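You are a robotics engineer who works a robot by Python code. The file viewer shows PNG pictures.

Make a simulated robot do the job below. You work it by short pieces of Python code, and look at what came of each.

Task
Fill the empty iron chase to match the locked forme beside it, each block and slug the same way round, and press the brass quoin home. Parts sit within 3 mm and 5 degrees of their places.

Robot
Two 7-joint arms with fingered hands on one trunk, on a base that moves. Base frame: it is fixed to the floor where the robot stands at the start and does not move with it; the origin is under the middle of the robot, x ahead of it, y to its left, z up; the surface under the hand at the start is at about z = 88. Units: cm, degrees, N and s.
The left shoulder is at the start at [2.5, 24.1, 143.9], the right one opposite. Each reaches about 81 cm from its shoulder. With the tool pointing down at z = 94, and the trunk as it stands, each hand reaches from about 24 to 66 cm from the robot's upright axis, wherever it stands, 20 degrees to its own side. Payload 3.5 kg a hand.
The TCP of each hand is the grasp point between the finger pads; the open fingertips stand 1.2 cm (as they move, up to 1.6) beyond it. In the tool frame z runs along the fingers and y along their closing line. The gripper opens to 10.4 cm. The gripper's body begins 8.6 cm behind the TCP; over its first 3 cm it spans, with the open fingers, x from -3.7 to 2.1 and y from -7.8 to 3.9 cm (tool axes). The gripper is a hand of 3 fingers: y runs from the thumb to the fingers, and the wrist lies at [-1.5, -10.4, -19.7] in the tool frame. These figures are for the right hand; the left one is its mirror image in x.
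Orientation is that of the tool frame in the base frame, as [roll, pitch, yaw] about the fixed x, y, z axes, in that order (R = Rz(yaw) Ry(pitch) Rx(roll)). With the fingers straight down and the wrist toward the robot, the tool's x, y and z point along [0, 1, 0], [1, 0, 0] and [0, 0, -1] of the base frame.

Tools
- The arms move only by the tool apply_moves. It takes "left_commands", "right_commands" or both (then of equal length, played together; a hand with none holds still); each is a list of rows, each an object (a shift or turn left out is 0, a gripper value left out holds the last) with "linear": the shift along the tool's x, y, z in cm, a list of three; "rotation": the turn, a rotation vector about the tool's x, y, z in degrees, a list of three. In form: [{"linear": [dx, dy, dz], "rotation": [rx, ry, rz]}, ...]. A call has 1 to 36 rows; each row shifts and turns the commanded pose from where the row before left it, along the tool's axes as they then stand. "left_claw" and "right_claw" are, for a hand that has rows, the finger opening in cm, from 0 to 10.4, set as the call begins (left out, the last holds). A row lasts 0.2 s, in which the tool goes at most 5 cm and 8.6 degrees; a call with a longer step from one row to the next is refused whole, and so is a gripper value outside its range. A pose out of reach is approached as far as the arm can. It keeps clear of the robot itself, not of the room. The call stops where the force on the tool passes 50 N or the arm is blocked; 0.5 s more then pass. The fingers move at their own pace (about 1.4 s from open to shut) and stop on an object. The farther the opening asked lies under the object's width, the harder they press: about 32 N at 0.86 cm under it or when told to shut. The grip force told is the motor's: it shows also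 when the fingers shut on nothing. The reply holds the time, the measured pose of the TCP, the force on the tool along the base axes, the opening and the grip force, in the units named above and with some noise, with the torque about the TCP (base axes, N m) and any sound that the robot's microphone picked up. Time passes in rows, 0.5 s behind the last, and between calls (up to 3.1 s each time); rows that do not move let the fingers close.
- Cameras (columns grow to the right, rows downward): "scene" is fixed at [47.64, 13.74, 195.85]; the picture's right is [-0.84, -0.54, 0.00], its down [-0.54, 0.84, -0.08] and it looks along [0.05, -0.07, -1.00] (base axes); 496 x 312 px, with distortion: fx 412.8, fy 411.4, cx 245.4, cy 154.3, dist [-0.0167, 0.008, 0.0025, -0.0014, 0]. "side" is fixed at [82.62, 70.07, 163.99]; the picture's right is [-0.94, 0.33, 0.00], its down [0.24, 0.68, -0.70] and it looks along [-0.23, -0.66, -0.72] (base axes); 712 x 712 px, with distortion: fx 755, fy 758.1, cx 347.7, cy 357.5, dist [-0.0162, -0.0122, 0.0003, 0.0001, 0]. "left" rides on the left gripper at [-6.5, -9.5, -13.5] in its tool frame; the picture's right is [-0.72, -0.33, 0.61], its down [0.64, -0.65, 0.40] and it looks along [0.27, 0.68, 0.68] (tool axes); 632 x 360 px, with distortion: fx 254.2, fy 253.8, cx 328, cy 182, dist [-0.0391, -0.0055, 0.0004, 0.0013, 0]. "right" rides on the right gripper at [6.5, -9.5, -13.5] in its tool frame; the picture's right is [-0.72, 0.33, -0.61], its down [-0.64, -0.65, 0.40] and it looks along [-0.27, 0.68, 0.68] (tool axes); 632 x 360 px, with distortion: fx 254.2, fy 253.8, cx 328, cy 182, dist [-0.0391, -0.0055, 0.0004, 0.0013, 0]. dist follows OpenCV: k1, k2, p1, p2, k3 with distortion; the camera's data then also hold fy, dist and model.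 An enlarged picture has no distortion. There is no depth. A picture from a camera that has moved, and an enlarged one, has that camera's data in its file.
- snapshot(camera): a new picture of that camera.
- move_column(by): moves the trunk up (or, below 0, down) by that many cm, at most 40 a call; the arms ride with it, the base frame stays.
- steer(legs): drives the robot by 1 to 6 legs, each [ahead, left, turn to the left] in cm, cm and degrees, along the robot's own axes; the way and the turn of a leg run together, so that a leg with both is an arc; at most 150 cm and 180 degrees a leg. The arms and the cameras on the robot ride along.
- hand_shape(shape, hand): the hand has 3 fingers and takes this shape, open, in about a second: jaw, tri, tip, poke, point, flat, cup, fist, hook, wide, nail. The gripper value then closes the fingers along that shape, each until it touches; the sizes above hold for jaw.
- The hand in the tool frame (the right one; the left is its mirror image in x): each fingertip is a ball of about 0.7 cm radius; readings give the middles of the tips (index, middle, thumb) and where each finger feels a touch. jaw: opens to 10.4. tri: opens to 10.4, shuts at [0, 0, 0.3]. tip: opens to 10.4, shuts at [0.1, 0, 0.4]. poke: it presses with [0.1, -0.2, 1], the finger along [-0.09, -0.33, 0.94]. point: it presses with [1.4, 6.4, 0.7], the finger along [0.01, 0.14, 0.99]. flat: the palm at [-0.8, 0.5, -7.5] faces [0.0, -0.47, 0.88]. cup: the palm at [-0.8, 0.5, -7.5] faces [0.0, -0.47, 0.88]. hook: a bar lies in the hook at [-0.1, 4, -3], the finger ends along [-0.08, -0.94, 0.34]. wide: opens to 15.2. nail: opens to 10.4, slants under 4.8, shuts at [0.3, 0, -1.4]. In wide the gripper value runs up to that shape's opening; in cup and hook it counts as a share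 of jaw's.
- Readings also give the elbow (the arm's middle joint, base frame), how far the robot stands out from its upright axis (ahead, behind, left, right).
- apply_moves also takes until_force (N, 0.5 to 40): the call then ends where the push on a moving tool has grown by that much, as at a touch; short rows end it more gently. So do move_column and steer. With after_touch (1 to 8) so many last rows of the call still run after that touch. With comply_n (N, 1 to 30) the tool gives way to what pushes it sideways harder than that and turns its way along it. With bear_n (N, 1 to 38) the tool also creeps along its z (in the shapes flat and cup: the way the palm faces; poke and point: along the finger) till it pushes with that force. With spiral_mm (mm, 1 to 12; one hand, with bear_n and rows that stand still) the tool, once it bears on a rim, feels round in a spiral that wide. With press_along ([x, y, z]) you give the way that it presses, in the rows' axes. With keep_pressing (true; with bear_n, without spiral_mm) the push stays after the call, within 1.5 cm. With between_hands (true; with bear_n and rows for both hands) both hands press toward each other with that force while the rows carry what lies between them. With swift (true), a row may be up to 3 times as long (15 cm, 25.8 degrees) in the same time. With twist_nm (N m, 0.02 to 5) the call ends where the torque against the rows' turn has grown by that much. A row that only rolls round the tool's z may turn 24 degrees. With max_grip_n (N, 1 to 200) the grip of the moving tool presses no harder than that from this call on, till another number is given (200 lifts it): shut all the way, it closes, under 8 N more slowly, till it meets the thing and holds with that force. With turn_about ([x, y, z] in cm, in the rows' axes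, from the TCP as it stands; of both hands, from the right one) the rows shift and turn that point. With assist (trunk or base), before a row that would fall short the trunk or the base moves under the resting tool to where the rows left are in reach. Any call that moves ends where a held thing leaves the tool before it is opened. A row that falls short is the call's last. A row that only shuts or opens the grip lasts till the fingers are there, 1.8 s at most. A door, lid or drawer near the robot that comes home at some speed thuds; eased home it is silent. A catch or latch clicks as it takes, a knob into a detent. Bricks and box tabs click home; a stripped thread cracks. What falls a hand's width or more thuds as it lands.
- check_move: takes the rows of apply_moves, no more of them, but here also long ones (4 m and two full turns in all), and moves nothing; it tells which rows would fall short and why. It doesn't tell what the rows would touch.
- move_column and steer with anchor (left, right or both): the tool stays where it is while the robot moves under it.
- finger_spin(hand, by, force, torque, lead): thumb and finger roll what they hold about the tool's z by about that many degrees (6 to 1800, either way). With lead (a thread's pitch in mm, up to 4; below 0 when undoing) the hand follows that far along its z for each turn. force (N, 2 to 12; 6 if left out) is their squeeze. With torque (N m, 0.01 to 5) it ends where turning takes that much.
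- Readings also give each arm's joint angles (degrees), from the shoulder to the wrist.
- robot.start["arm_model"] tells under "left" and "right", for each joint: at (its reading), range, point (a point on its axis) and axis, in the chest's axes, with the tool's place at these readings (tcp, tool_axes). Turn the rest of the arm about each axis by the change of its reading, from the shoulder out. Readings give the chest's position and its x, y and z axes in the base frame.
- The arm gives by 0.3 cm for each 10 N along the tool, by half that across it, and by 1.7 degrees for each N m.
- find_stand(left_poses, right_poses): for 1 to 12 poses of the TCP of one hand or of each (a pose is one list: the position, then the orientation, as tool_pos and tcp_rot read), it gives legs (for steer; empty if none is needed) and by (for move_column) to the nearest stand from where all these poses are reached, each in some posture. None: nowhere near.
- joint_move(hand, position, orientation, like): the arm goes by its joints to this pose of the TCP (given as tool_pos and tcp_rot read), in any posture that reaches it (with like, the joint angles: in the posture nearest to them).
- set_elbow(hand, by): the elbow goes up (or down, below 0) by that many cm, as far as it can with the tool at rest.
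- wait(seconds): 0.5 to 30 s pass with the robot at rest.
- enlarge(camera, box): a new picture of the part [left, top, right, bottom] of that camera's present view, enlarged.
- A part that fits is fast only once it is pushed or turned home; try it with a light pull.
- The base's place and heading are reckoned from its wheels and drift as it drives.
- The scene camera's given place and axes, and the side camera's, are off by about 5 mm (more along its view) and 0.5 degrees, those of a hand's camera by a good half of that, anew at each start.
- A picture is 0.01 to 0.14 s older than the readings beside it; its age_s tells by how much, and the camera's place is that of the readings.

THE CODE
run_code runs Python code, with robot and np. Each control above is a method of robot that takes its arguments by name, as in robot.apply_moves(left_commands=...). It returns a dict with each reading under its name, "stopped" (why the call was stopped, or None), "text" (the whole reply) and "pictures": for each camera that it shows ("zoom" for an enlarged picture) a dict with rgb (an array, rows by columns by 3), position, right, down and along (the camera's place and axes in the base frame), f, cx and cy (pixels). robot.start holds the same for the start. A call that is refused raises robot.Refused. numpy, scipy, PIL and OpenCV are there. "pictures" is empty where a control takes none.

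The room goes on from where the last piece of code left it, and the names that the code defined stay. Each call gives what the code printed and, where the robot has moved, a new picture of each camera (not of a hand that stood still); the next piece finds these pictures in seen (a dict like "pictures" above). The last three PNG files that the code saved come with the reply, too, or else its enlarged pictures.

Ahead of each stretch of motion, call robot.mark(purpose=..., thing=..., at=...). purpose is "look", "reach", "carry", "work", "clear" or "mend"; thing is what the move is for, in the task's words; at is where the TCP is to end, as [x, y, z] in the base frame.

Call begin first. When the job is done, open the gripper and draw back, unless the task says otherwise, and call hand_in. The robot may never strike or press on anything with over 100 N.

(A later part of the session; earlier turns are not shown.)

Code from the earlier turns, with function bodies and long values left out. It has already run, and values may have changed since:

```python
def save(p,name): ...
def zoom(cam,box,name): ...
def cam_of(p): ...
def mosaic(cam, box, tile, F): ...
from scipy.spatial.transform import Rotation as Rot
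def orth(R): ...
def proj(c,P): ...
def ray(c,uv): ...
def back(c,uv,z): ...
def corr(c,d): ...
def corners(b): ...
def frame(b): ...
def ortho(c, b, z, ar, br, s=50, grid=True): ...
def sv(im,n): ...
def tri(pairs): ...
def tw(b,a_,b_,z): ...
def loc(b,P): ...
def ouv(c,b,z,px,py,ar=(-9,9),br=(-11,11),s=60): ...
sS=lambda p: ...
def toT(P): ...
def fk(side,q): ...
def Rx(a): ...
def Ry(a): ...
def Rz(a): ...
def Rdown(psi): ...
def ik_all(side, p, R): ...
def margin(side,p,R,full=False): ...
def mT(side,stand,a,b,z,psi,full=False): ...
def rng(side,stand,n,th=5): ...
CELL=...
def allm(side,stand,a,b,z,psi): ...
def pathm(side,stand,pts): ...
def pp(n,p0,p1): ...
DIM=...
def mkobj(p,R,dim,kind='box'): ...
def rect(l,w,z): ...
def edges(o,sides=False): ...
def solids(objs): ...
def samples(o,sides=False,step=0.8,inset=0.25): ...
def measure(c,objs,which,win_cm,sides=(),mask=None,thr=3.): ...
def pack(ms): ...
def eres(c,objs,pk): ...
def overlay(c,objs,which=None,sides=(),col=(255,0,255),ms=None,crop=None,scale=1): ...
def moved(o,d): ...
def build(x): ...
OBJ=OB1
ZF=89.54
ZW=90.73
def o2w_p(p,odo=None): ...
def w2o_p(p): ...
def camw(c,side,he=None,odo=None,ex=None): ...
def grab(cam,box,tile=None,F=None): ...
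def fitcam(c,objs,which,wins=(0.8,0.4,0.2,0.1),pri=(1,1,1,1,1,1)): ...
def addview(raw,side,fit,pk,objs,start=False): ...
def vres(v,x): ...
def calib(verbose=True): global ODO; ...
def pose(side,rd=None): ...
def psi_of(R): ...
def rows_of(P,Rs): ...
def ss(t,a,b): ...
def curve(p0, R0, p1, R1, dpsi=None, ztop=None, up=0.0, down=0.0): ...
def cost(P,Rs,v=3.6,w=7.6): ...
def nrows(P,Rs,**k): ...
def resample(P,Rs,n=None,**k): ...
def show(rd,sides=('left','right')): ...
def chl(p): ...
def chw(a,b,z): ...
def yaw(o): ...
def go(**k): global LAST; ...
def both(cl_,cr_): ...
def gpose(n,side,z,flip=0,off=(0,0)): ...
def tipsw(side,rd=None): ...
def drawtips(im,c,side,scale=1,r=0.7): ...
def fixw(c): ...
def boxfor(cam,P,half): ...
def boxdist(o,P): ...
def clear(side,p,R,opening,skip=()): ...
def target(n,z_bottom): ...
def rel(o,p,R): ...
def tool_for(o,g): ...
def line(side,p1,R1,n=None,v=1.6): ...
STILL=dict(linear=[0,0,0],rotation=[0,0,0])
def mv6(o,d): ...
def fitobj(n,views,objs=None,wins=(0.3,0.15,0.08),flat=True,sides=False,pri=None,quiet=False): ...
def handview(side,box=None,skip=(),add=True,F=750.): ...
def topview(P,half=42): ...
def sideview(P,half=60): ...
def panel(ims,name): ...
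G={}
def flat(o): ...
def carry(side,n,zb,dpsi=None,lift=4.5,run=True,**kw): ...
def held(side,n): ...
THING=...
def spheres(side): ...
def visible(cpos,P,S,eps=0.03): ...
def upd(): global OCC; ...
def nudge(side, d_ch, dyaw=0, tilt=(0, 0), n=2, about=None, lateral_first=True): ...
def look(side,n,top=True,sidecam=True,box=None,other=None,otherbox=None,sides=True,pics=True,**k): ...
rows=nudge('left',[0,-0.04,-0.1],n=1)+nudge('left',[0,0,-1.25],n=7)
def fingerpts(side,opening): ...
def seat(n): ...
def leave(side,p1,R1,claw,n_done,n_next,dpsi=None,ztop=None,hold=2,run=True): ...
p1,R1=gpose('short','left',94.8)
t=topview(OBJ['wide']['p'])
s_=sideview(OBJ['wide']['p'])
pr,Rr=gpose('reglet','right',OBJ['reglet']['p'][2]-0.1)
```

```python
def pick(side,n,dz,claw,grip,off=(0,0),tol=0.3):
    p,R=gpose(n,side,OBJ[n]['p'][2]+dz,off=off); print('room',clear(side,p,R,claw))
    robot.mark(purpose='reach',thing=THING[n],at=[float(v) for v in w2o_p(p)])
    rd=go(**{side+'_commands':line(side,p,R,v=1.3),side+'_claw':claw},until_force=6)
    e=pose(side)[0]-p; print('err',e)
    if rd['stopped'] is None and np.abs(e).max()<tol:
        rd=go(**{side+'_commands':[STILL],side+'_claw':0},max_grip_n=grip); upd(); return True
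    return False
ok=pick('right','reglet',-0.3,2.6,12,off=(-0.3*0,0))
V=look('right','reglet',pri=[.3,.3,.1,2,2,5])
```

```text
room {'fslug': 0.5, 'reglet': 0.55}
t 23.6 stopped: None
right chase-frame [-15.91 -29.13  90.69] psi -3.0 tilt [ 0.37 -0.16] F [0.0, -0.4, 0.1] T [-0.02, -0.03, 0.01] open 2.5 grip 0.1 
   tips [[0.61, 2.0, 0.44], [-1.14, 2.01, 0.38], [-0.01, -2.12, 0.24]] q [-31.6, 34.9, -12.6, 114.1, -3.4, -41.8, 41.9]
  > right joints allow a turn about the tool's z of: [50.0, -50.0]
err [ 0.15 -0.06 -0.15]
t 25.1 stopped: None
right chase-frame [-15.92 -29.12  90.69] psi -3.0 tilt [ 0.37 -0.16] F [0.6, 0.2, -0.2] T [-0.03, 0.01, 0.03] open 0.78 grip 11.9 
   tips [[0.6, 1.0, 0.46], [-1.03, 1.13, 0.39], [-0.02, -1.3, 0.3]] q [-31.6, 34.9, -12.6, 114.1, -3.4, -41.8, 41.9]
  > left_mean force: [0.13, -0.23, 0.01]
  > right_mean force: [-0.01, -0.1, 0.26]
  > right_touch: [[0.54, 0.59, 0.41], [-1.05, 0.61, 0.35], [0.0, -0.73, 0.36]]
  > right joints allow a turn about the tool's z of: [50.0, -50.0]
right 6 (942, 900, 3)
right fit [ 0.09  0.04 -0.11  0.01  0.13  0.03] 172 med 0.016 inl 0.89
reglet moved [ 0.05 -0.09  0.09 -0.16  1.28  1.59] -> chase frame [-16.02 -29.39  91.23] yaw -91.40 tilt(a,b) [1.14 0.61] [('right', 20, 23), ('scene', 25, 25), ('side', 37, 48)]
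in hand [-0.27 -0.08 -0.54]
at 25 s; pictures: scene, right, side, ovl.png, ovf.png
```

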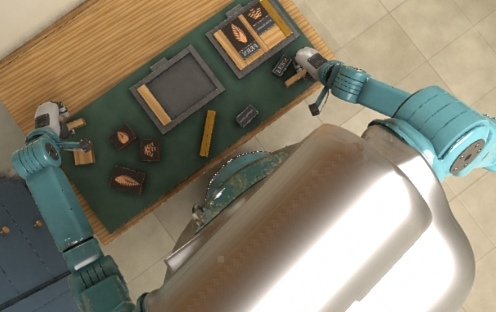

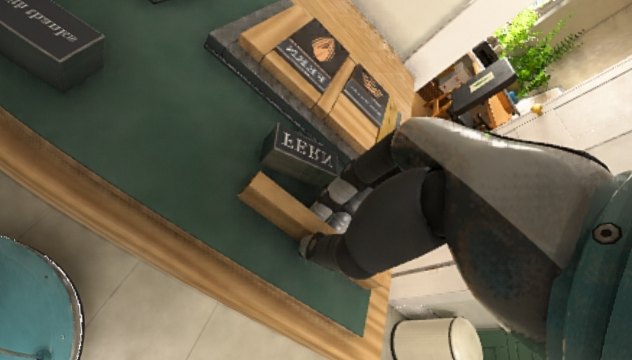

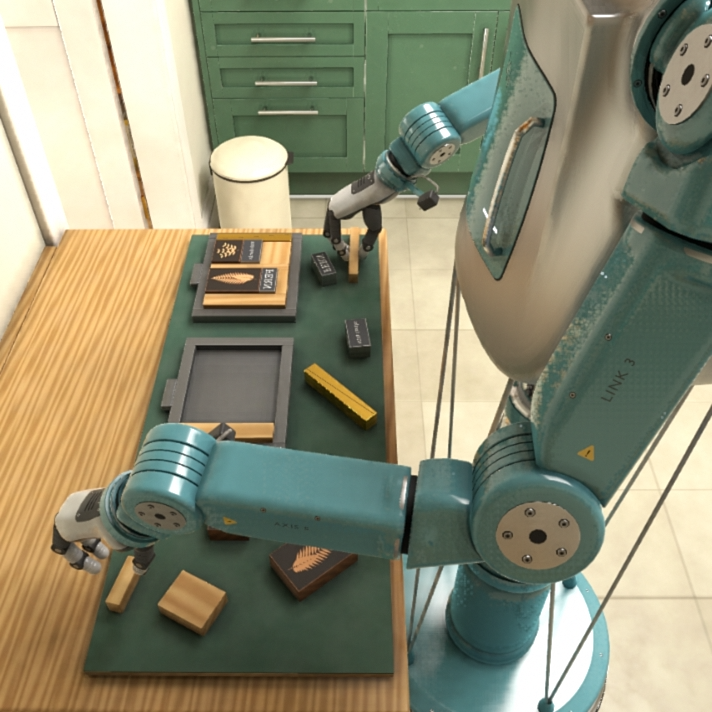

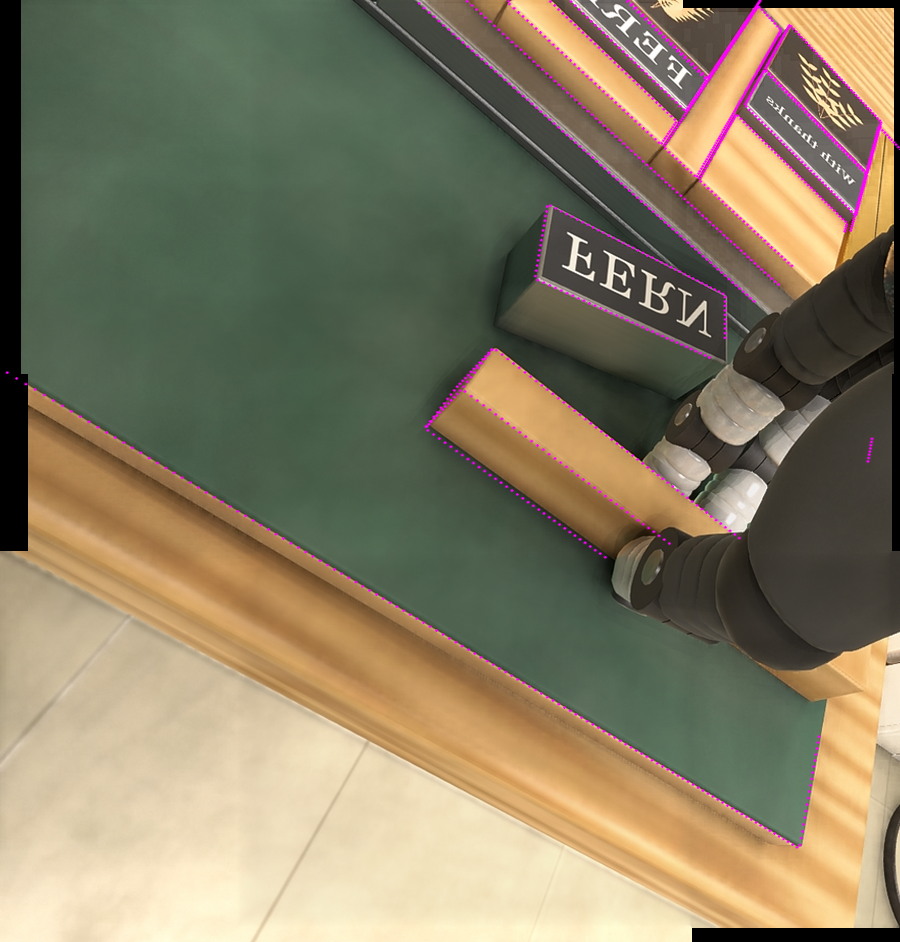

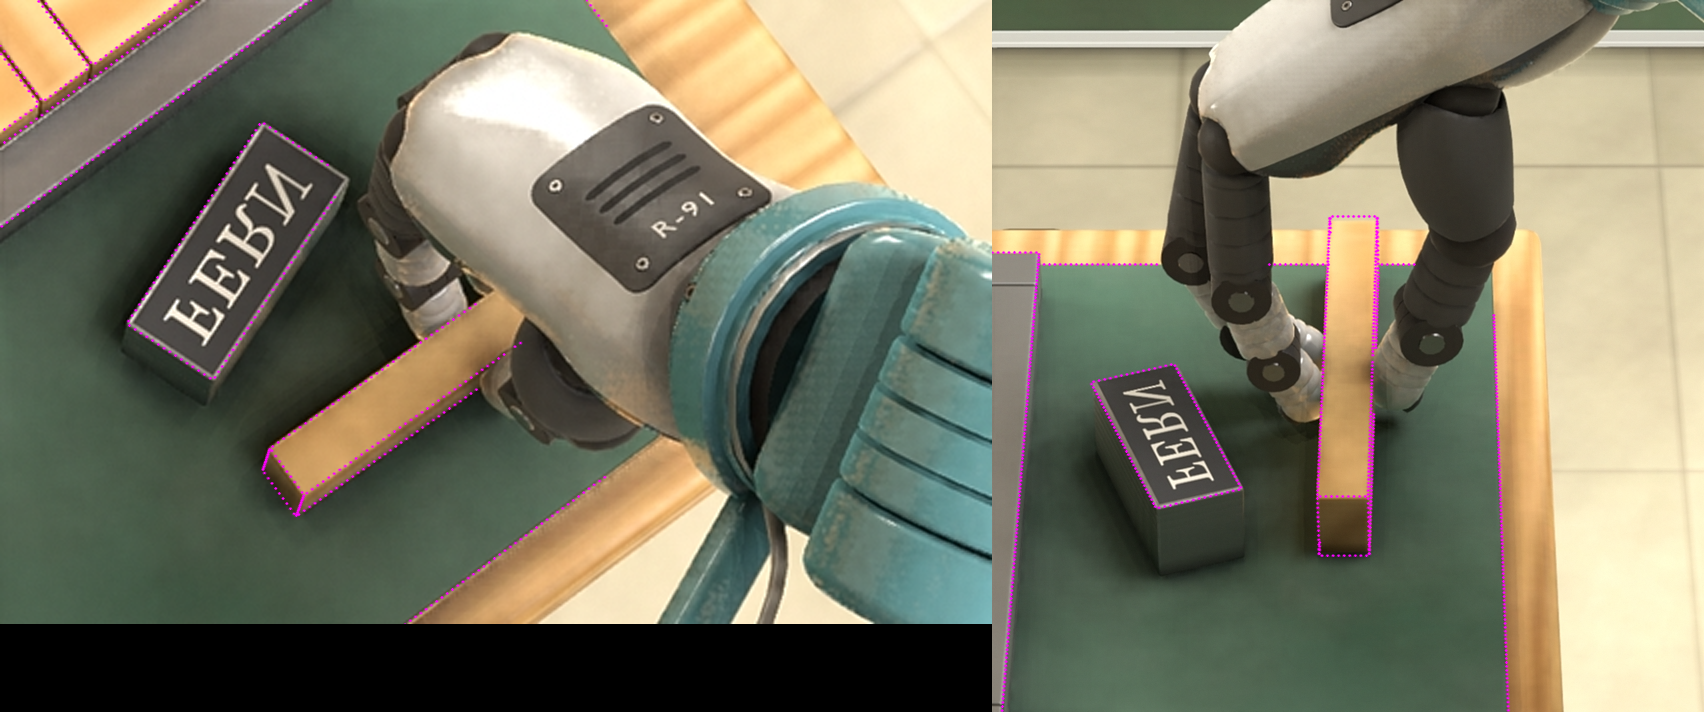

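```python
CELL0=dict(CELL); CELL['reglet']=(0,-0.26)
rows,p2=carry('right','reglet',ZW+0.5,lift=4.8,run=False); print(robot.check_move(right_commands=rows)['text'])
rd=carry('right','reglet',ZW+0.5,lift=4.8)
V=look('right','reglet',box=[60,40,392,360])
```

```text
every row is in reach
right fingertips at the last pose, as now bent (base frame): [[74.5, 3.9, 92.4], [76.2, 3.4, 92.4], [74.2, 1.5, 92.5]]
t 29.5 stopped: None
right chase-frame [-0.39 -0.12 92.77] psi 88.5 tilt [-0.41  0.05] F [-0.3, -0.8, 0.4] T [-0.01, 0.04, 0.01] open 0.74 grip 11.6 
   tips [[0.51, 1.03, 0.42], [-1.03, 1.13, 0.39], [0.04, -1.23, 0.35]] q [38.8, 12.9, -61.0, 62.7, 72.1, -54.4, -59.6]
  > right_touch: [[0.66, 0.61, 0.34], [-1.06, 0.68, 0.29], [-0.08, -0.67, 0.33]]
  > right joints allow a turn about the tool's z of: [90.0, -30.0]
err [-0.09  0.09  0.08]
right 6 (1044, 1096, 3)
right fit [-0.18  0.04  0.17 -0.11 -0.19  0.02] 192 med 0.015 inl 0.85
reglet moved [ 0.02  0.01 -0.1   0.59 -0.01 -0.25] -> chase frame [-0.1  -0.19 93.2 ] yaw -0.15 tilt(a,b) [-0.02  1.05] [('right', 20, 22), ('scene', 25, 25), ('side', 24, 25)]
in hand [-0.29 -0.06 -0.44]
at 30 s; pictures: scene, right, side, ovl.png, ovf.png
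```

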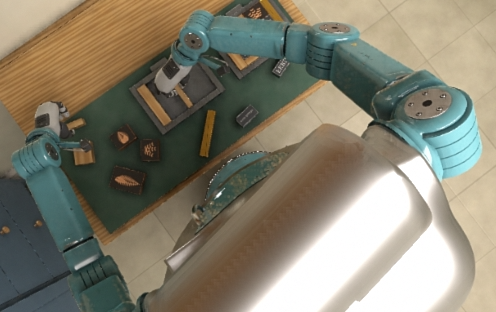

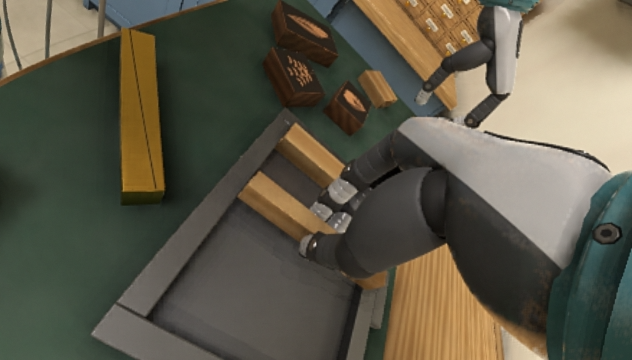

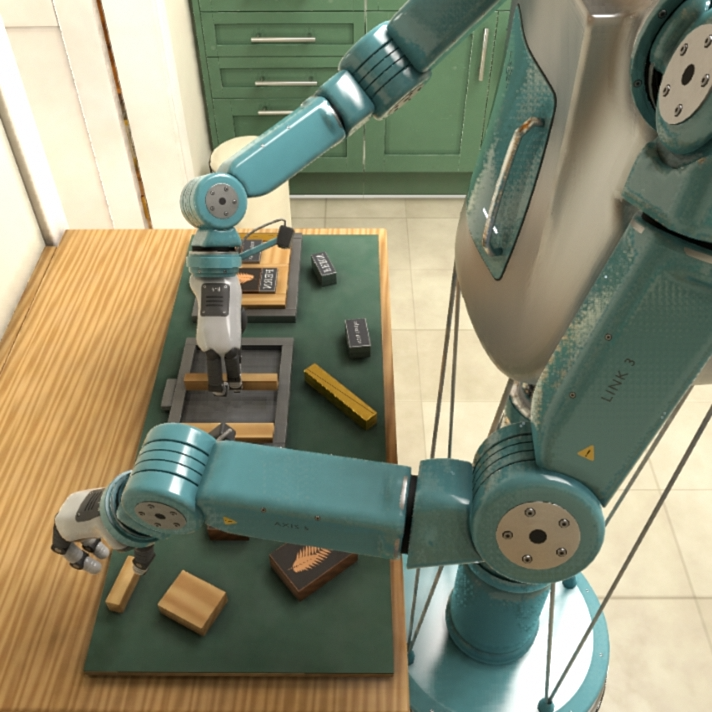

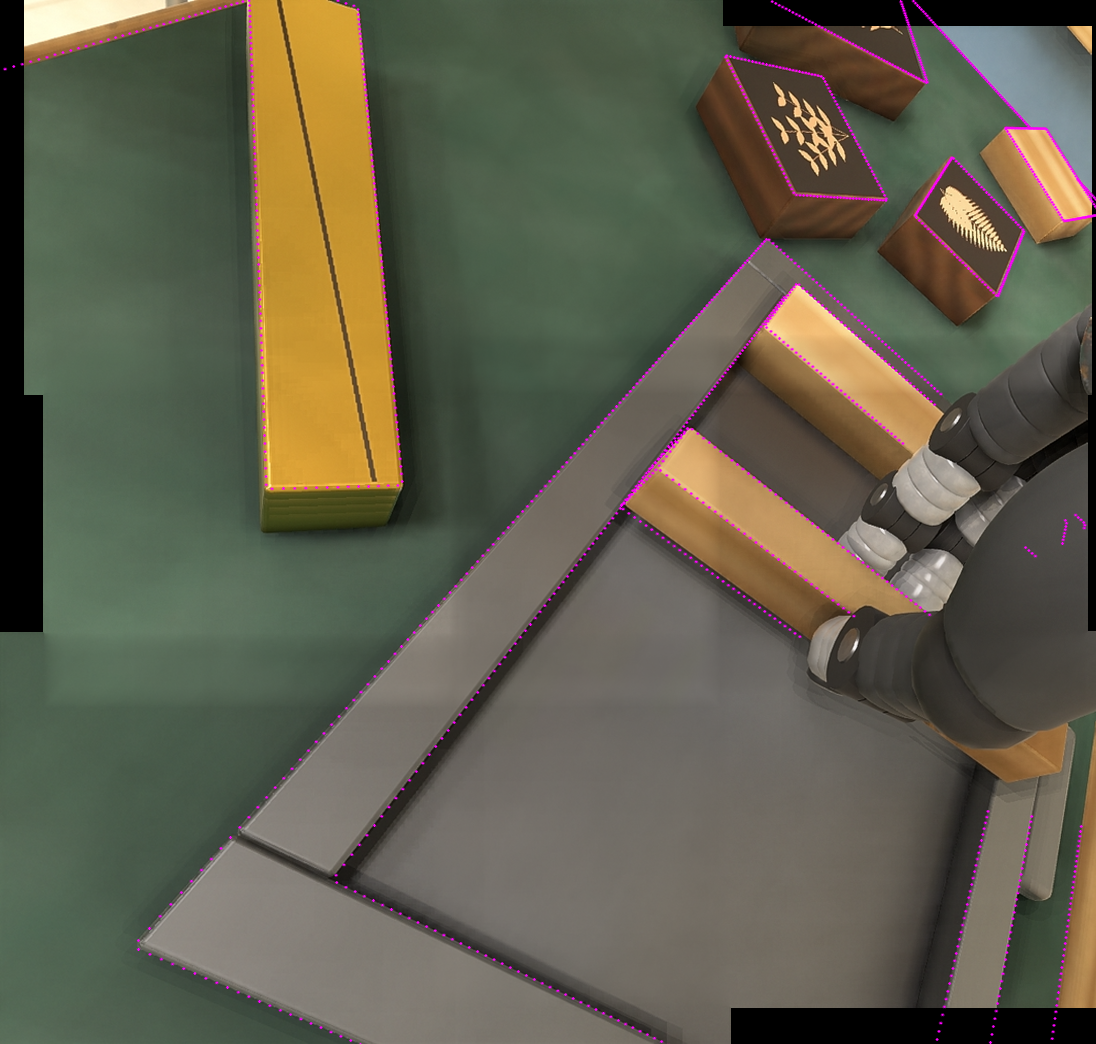

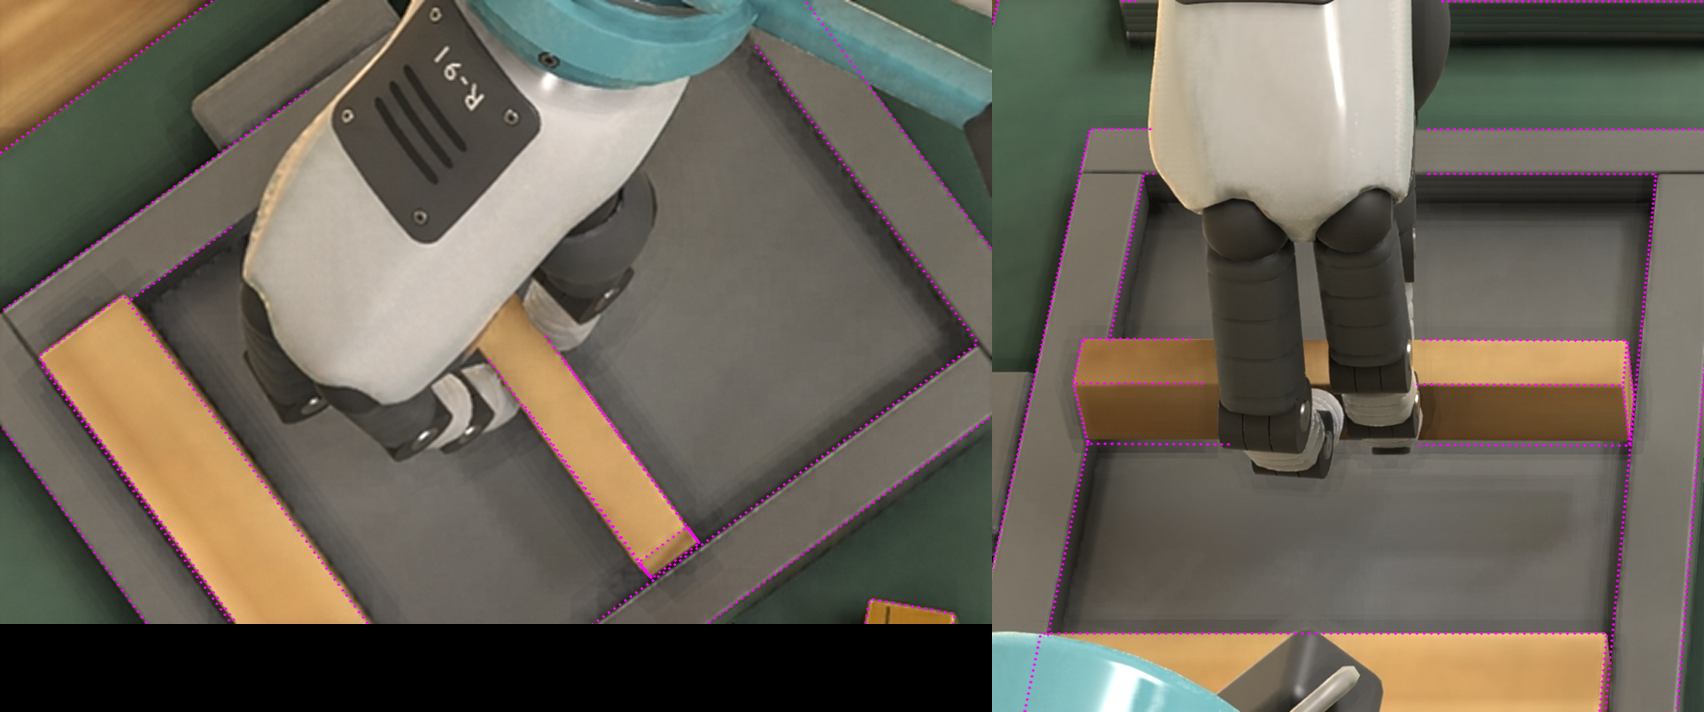

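```python
rows=nudge('right',[0.105,-0.05,-0.2],n=2)+nudge('right',[0,0,-1.65],n=8)
rd=go(right_commands=rows,until_force=3.5); held('right','reglet')
print('predicted',chl(OBJ['reglet']['p']))
V=look('right','reglet',box=[60,40,392,360],wins=(0.2,0.1,0.08),sides=False)
```

```text
t 31.6 stopped: stopped in row 8 (right hand): the force on the tool changed by as much as was asked; the commanded pose now lies on the row's line, as far along as the tool got
right chase-frame [-0.47 -0.32 91.59] psi 88.4 tilt [-0.32  0.02] F [-0.6, -0.1, 1.4] T [-0.01, -0.05, 0.03] open 0.73 grip 11.9 
   tips [[0.54, 1.11, 0.4], [-1.03, 1.13, 0.39], [0.01, -1.3, 0.31]] q [38.4, 11.5, -60.7, 59.1, 72.9, -53.3, -62.5]
  > right_touch: [[0.68, 0.58, 0.41], [-1.06, 0.56, 0.37], [-0.05, -0.76, 0.25]]
  > right joints allow a turn about the tool's z of: [90.0, -30.0]
  > stopped in row 8 (right hand): the force on the tool changed by as much as was asked; the commanded pose now lies on the row's line, as far along as the tool got
predicted [-0.19 -0.39 92.02]
right 6 (1044, 1096, 3)
right fit [-0.07 -0.06 -0.05 -0.22 -0.21  0.05] 168 med 0.013 inl 0.83
reglet moved [ 0.16  0.08  0.02 -0.83 -5.02  0.04] -> chase frame [-0.06 -0.26 92.04] yaw -0.26 tilt(a,b) [-5.12  0.12] [('right', 15, 15), ('scene', 13, 14), ('side', 18, 18)]
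in hand [-0.41  0.07 -0.46]
at 32 s; pictures: scene, right, side, ovl.png, ovf.png
```

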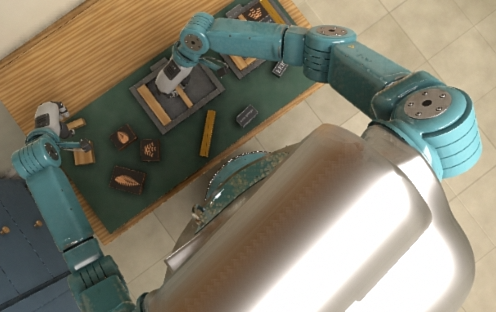

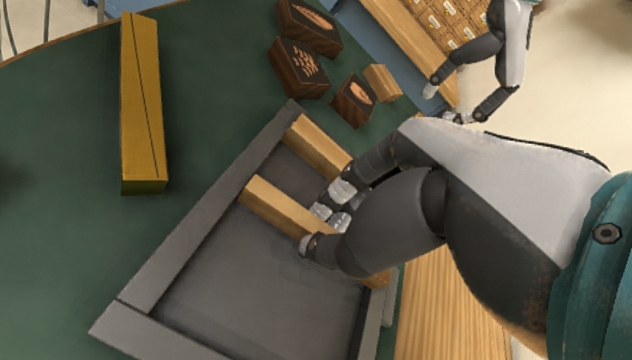

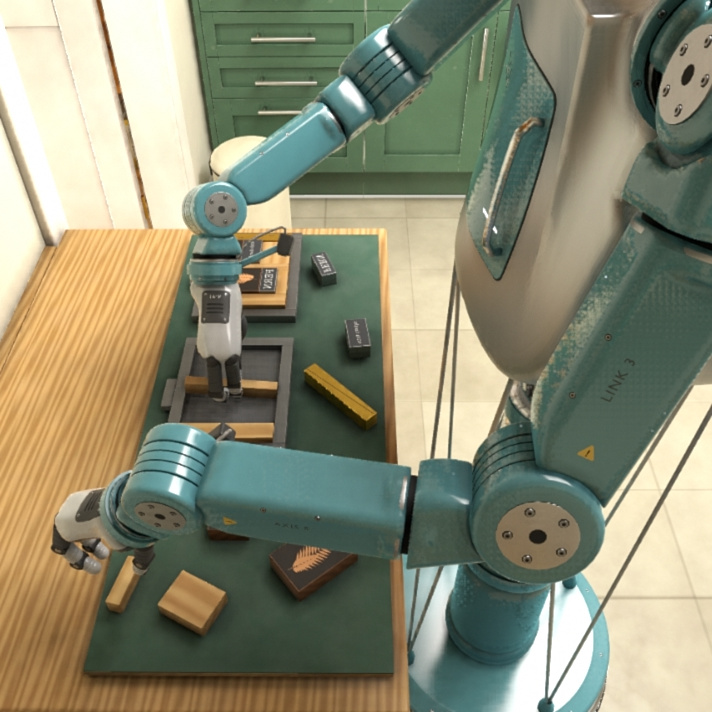

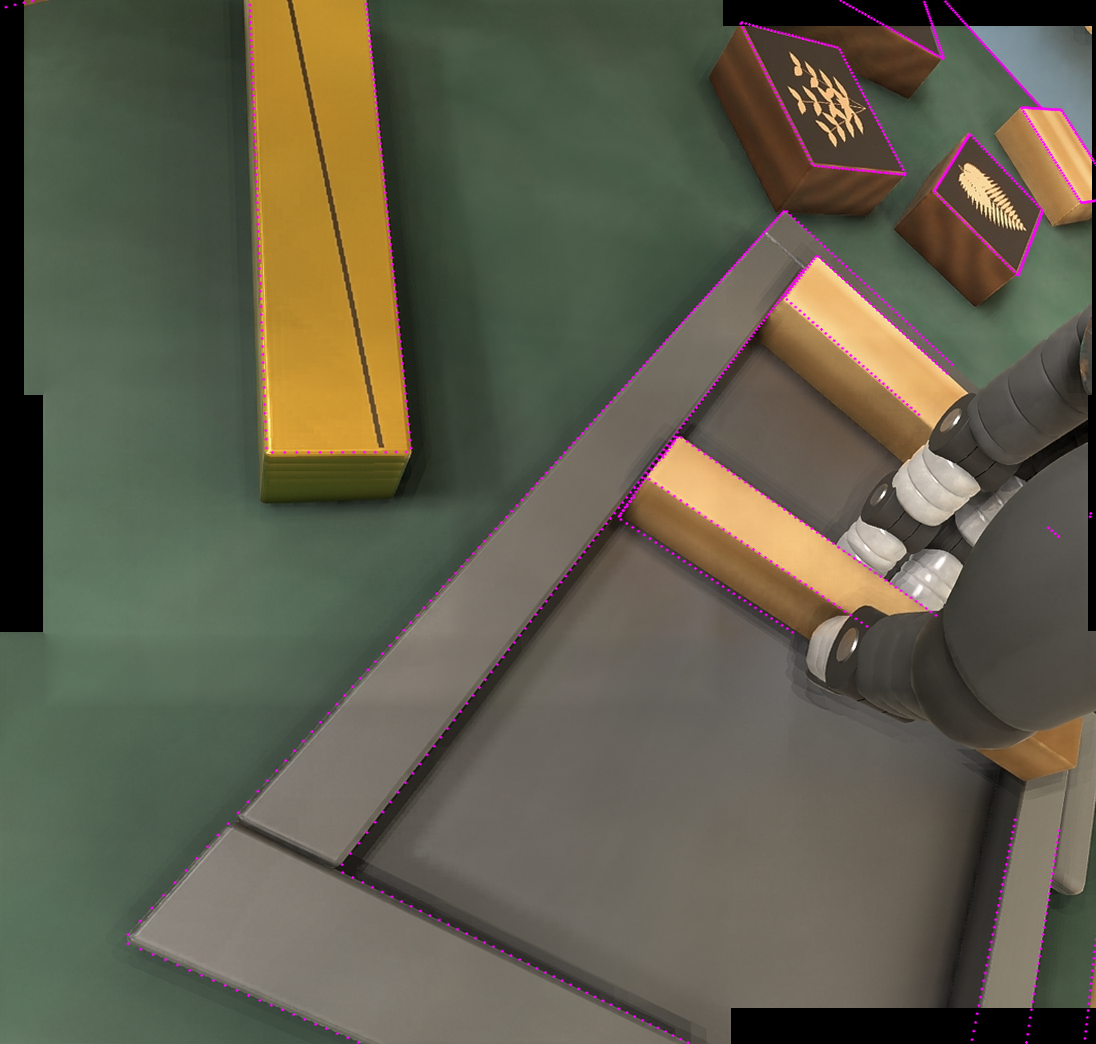

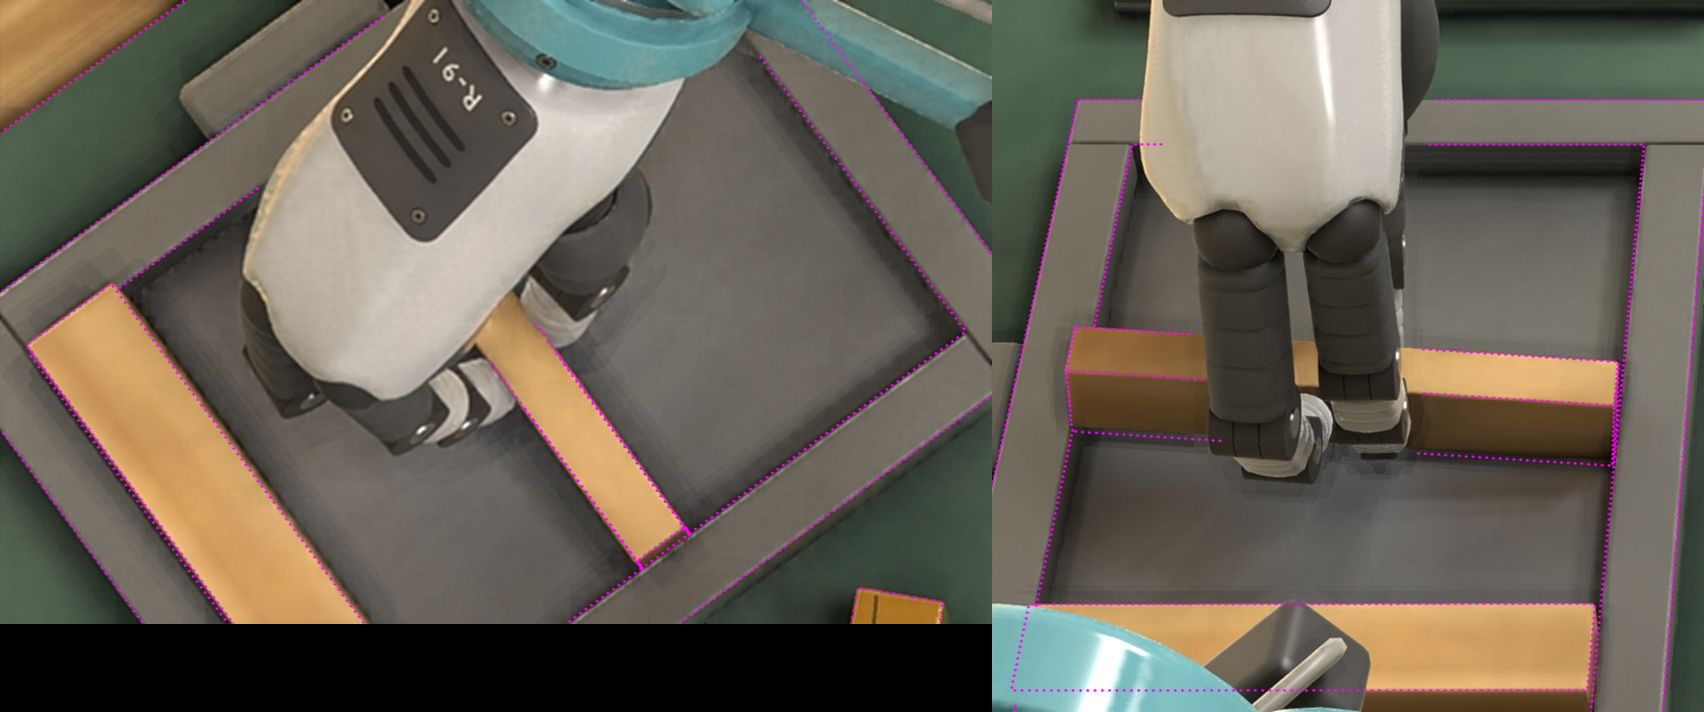

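```python
a=sideview(chw(6,-0.3,91),22); b=sideview(chw(-6,-0.3,91),22)
panel([a['img'],b['img']],'z.png')
print(rd['text'])
```

```text
time: 31.6
left_tool_pos: [91.82, 25.27, 94.89]
left_tcp_rot: [-179.8, -0.2, 56.6]
left_contact_force: [-0.4, 1.0, -0.5]
left_wrist_torque: [0.0, -0.01, 0.04]
left_opening: 2.99
left_grasp_force: 0.1
left_shape: jaw
left_fingertips: [[-0.59, 2.16, 0.39], [1.11, 2.21, 0.37], [-0.07, -2.25, 0.24]]
left_joint angles: [16.2, 18.9, -13.9, 79.6, 24.5, -54.1, -5.4]
left_elbow: [59.32, 44.96, 116.54]
right_tool_pos: [74.54, 2.7, 91.7]
right_tcp_rot: [-179.9, -0.3, 158.5]
right_contact_force: [-0.6, -0.1, 1.4]
right_wrist_torque: [-0.01, -0.05, 0.03]
right_opening: 0.73
right_grasp_force: 11.9
right_shape: jaw
right_fingertips: [[0.54, 1.11, 0.4], [-1.03, 1.13, 0.39], [0.01, -1.3, 0.31]]
right_touch: [[0.68, 0.58, 0.41], [-1.06, 0.56, 0.37], [-0.05, -0.76, 0.25]]
right_joint angles: [38.4, 11.5, -60.7, 59.1, 72.9, -53.3, -62.5]
right_elbow: [47.4, -15.25, 121.04]
right joints allow a turn about the tool's z of: [90.0, -30.0]
trunk travel left (down, up): [-53.3, 22.1]
robot x, y, heading: [36.14, 17.95, -19.7]
stands out: [56.5, 24.0, 39.5, 35.4]
chest position: [36.38, 17.77, 143.89]
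chest axes: [[0.9415, -0.3366, -0.0149], [0.3367, 0.9416, 0.0], [0.014, -0.005, 0.9999]]
stopped in row 8 (right hand): the force on the tool changed by as much as was asked; the commanded pose now lies on the row's line, as far along as the tool got
at 32 s; pictures: z.png
```

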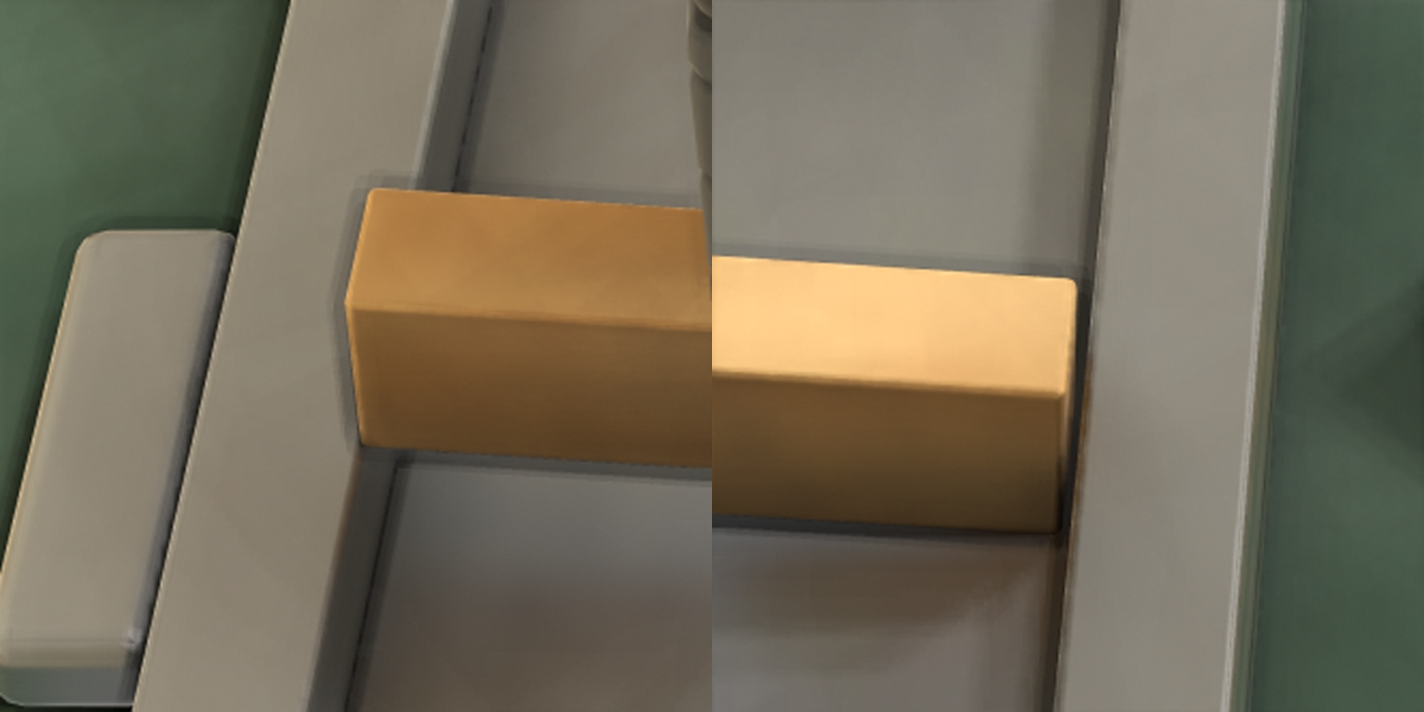

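```python
robot.mark(purpose='mend',thing=THING['reglet'],at=[float(v) for v in w2o_p(pose('right')[0]+np.array([-.15,.05,-.55]))])
rows=nudge('right',[-0.17,0.0,-0.0],n=1)+nudge('right',[0,0,-0.8],n=5)
rd=go(right_commands=rows,until_force=7); held('right','reglet')
OBJ['reglet']=mkobj(OBJ['reglet']['p'],OBJ['chase']['R']@Ry(-2),DIM['reglet'])
V=look('right','reglet',box=[60,40,392,360],wins=(0.4,0.2,0.1,0.08),sides=False)
```

```text
t 33.7 stopped: stopped in row 6 (right hand): the force on the tool changed by as much as was asked; the commanded pose now lies on the row's line, as far along as the tool got
right chase-frame [-0.4  -0.23 91.02] psi 88.4 tilt [-0.41  0.05] F [0.2, 0.6, 2.0] T [-0.01, 0.03, -0.01] open 0.78 grip 11.9 
   tips [[0.54, 1.0, 0.38], [-1.12, 1.15, 0.42], [0.01, -1.3, 0.31]] q [38.2, 10.9, -60.5, 57.6, 73.2, -52.9, -63.7]
  > right_touch: [[0.47, 0.62, 0.37], [-1.08, 0.62, 0.4], [0.07, -0.83, 0.36]]
  > right joints allow a turn about the tool's z of: [90.0, -30.0]
  > stopped in row 6 (right hand): the force on the tool changed by as much as was asked; the commanded pose now lies on the row's line, as far along as the tool got
right 6 (1044, 1096, 3)
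right fit [-0.14  0.08  0.03 -0.09 -0.2   0.04] 162 med 0.014 inl 0.81
reglet moved [-0.07 -0.14  0.05  1.4   1.51 -0.79] -> chase frame [-0.01 -0.32 91.52] yaw -0.80 tilt(a,b) [-0.11 -0.79] [('right', 15, 15), ('scene', 13, 13), ('side', 18, 18)]
in hand [-0.39 -0.08 -0.51]
at 34 s; pictures: scene, right, side, ovl.png, ovf.png
```

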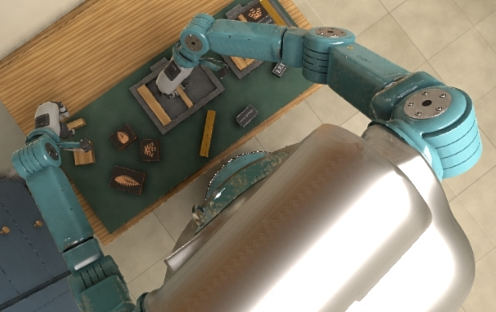

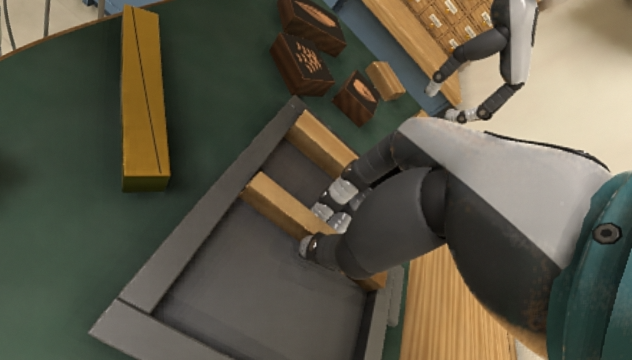

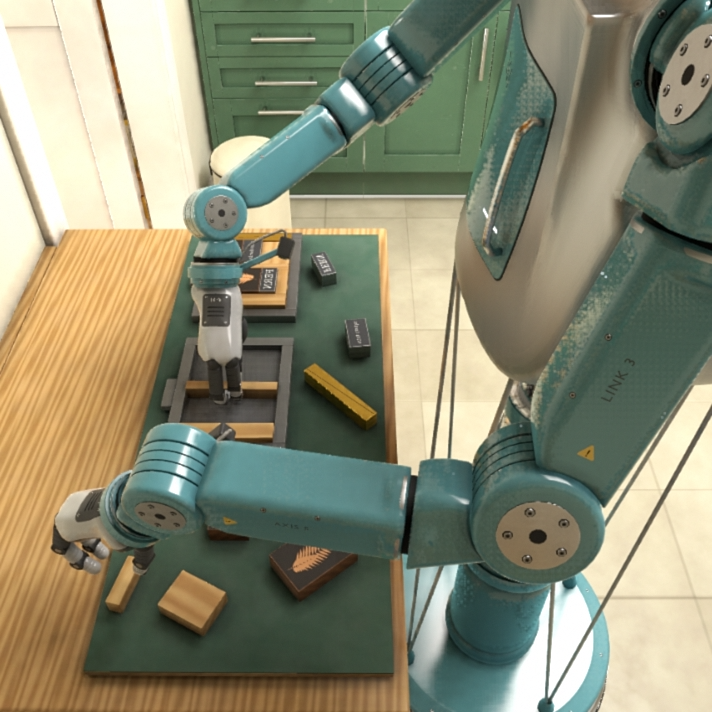

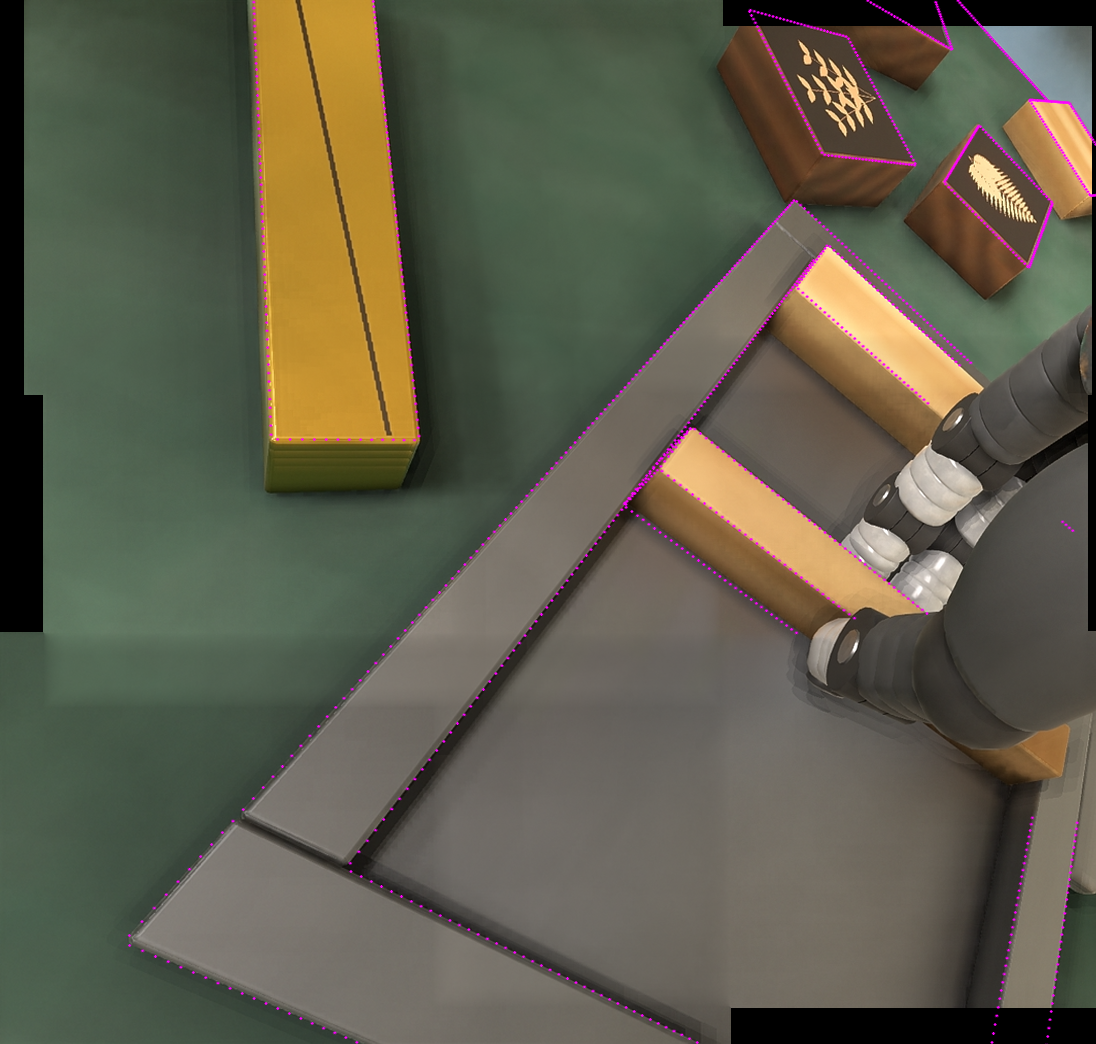

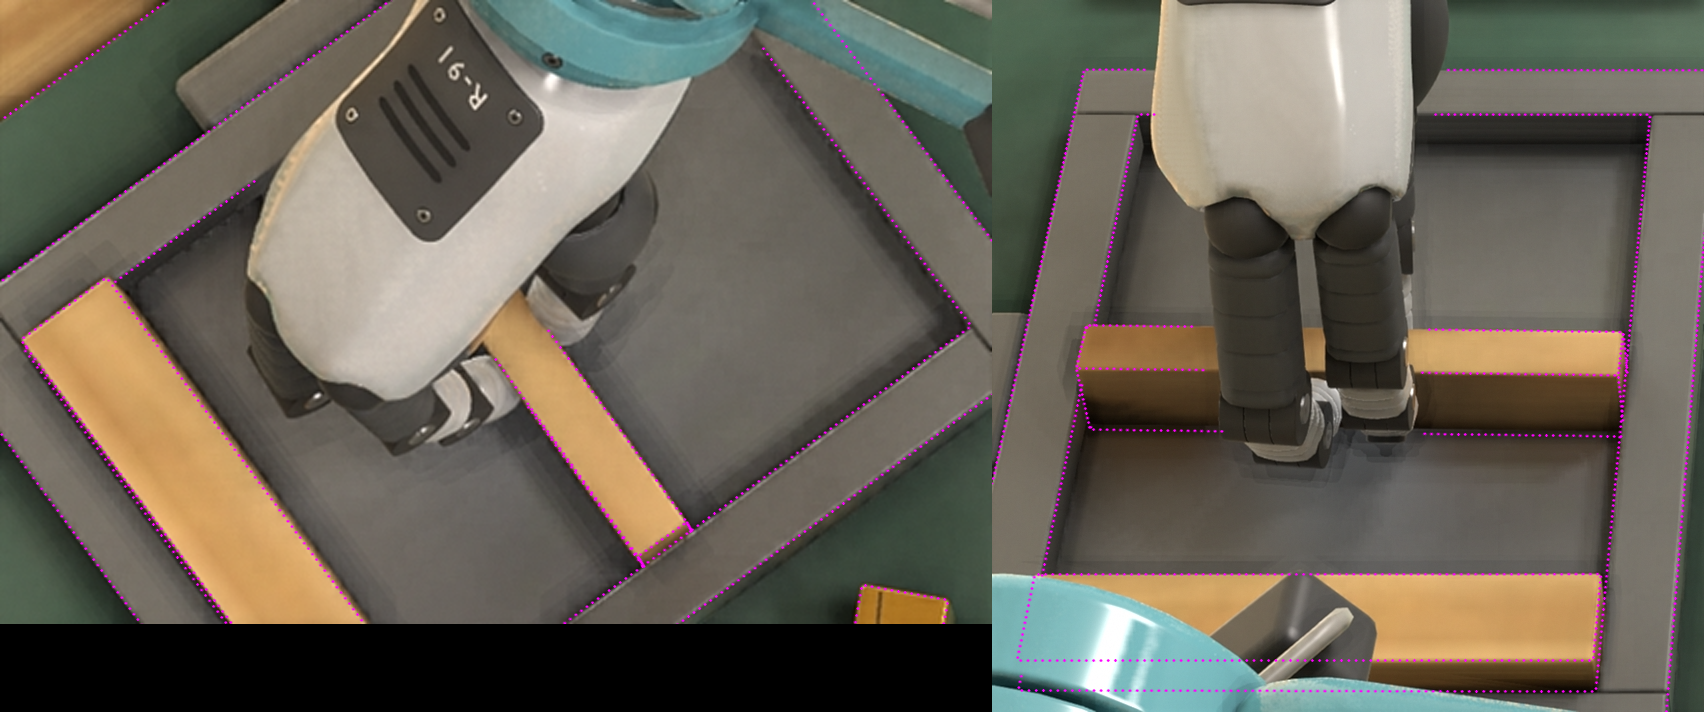

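```python
robot.mark(purpose='carry',thing=THING['reglet'],at=[float(v) for v in w2o_p(pose('right')[0])])
rd=go(right_commands=nudge('right',[0,0.09,0.04],dyaw=0.9,n=2,about=OBJ['reglet']['p'],lateral_first=False)); upd()
t=topview(OBJ['reglet']['p']); s_=sideview(OBJ['reglet']['p'])
OBJ['reglet']=fitobj('reglet',[t,s_],flat=False,wins=(0.25,0.12,0.08),pri=[.3,.3,.2,1,1,3])
panel([overlay(t,OBJ,scale=2),overlay(s_,OBJ)],'ovf.png')
```

```text
t 34.4 stopped: None
right chase-frame [-0.44 -0.26 91.03] psi 88.9 tilt [-0.5   0.09] F [-0.8, 0.2, 0.6] T [0.0, 0.01, 0.0] open 0.78 grip 12.2 
   tips [[0.54, 1.0, 0.38], [-1.12, 1.15, 0.42], [0.01, -1.3, 0.31]] q [38.3, 10.9, -60.5, 57.3, 73.5, -53.3, -64.6]
  > right_touch: [[0.45, 0.64, 0.4], [-1.15, 0.61, 0.37], [0.07, -0.83, 0.31]]
  > right joints allow a turn about the tool's z of: [90.0, -30.0]
reglet moved [-0.07 -0.02  0.02 -0.56  0.15  0.75] -> chase frame [-0.07 -0.36 91.54] yaw -0.05 tilt(a,b) [-0.15 -0.21] [('scene', 13, 13), ('side', 18, 18)]
at 34 s; pictures: scene, side, ovf.png
```

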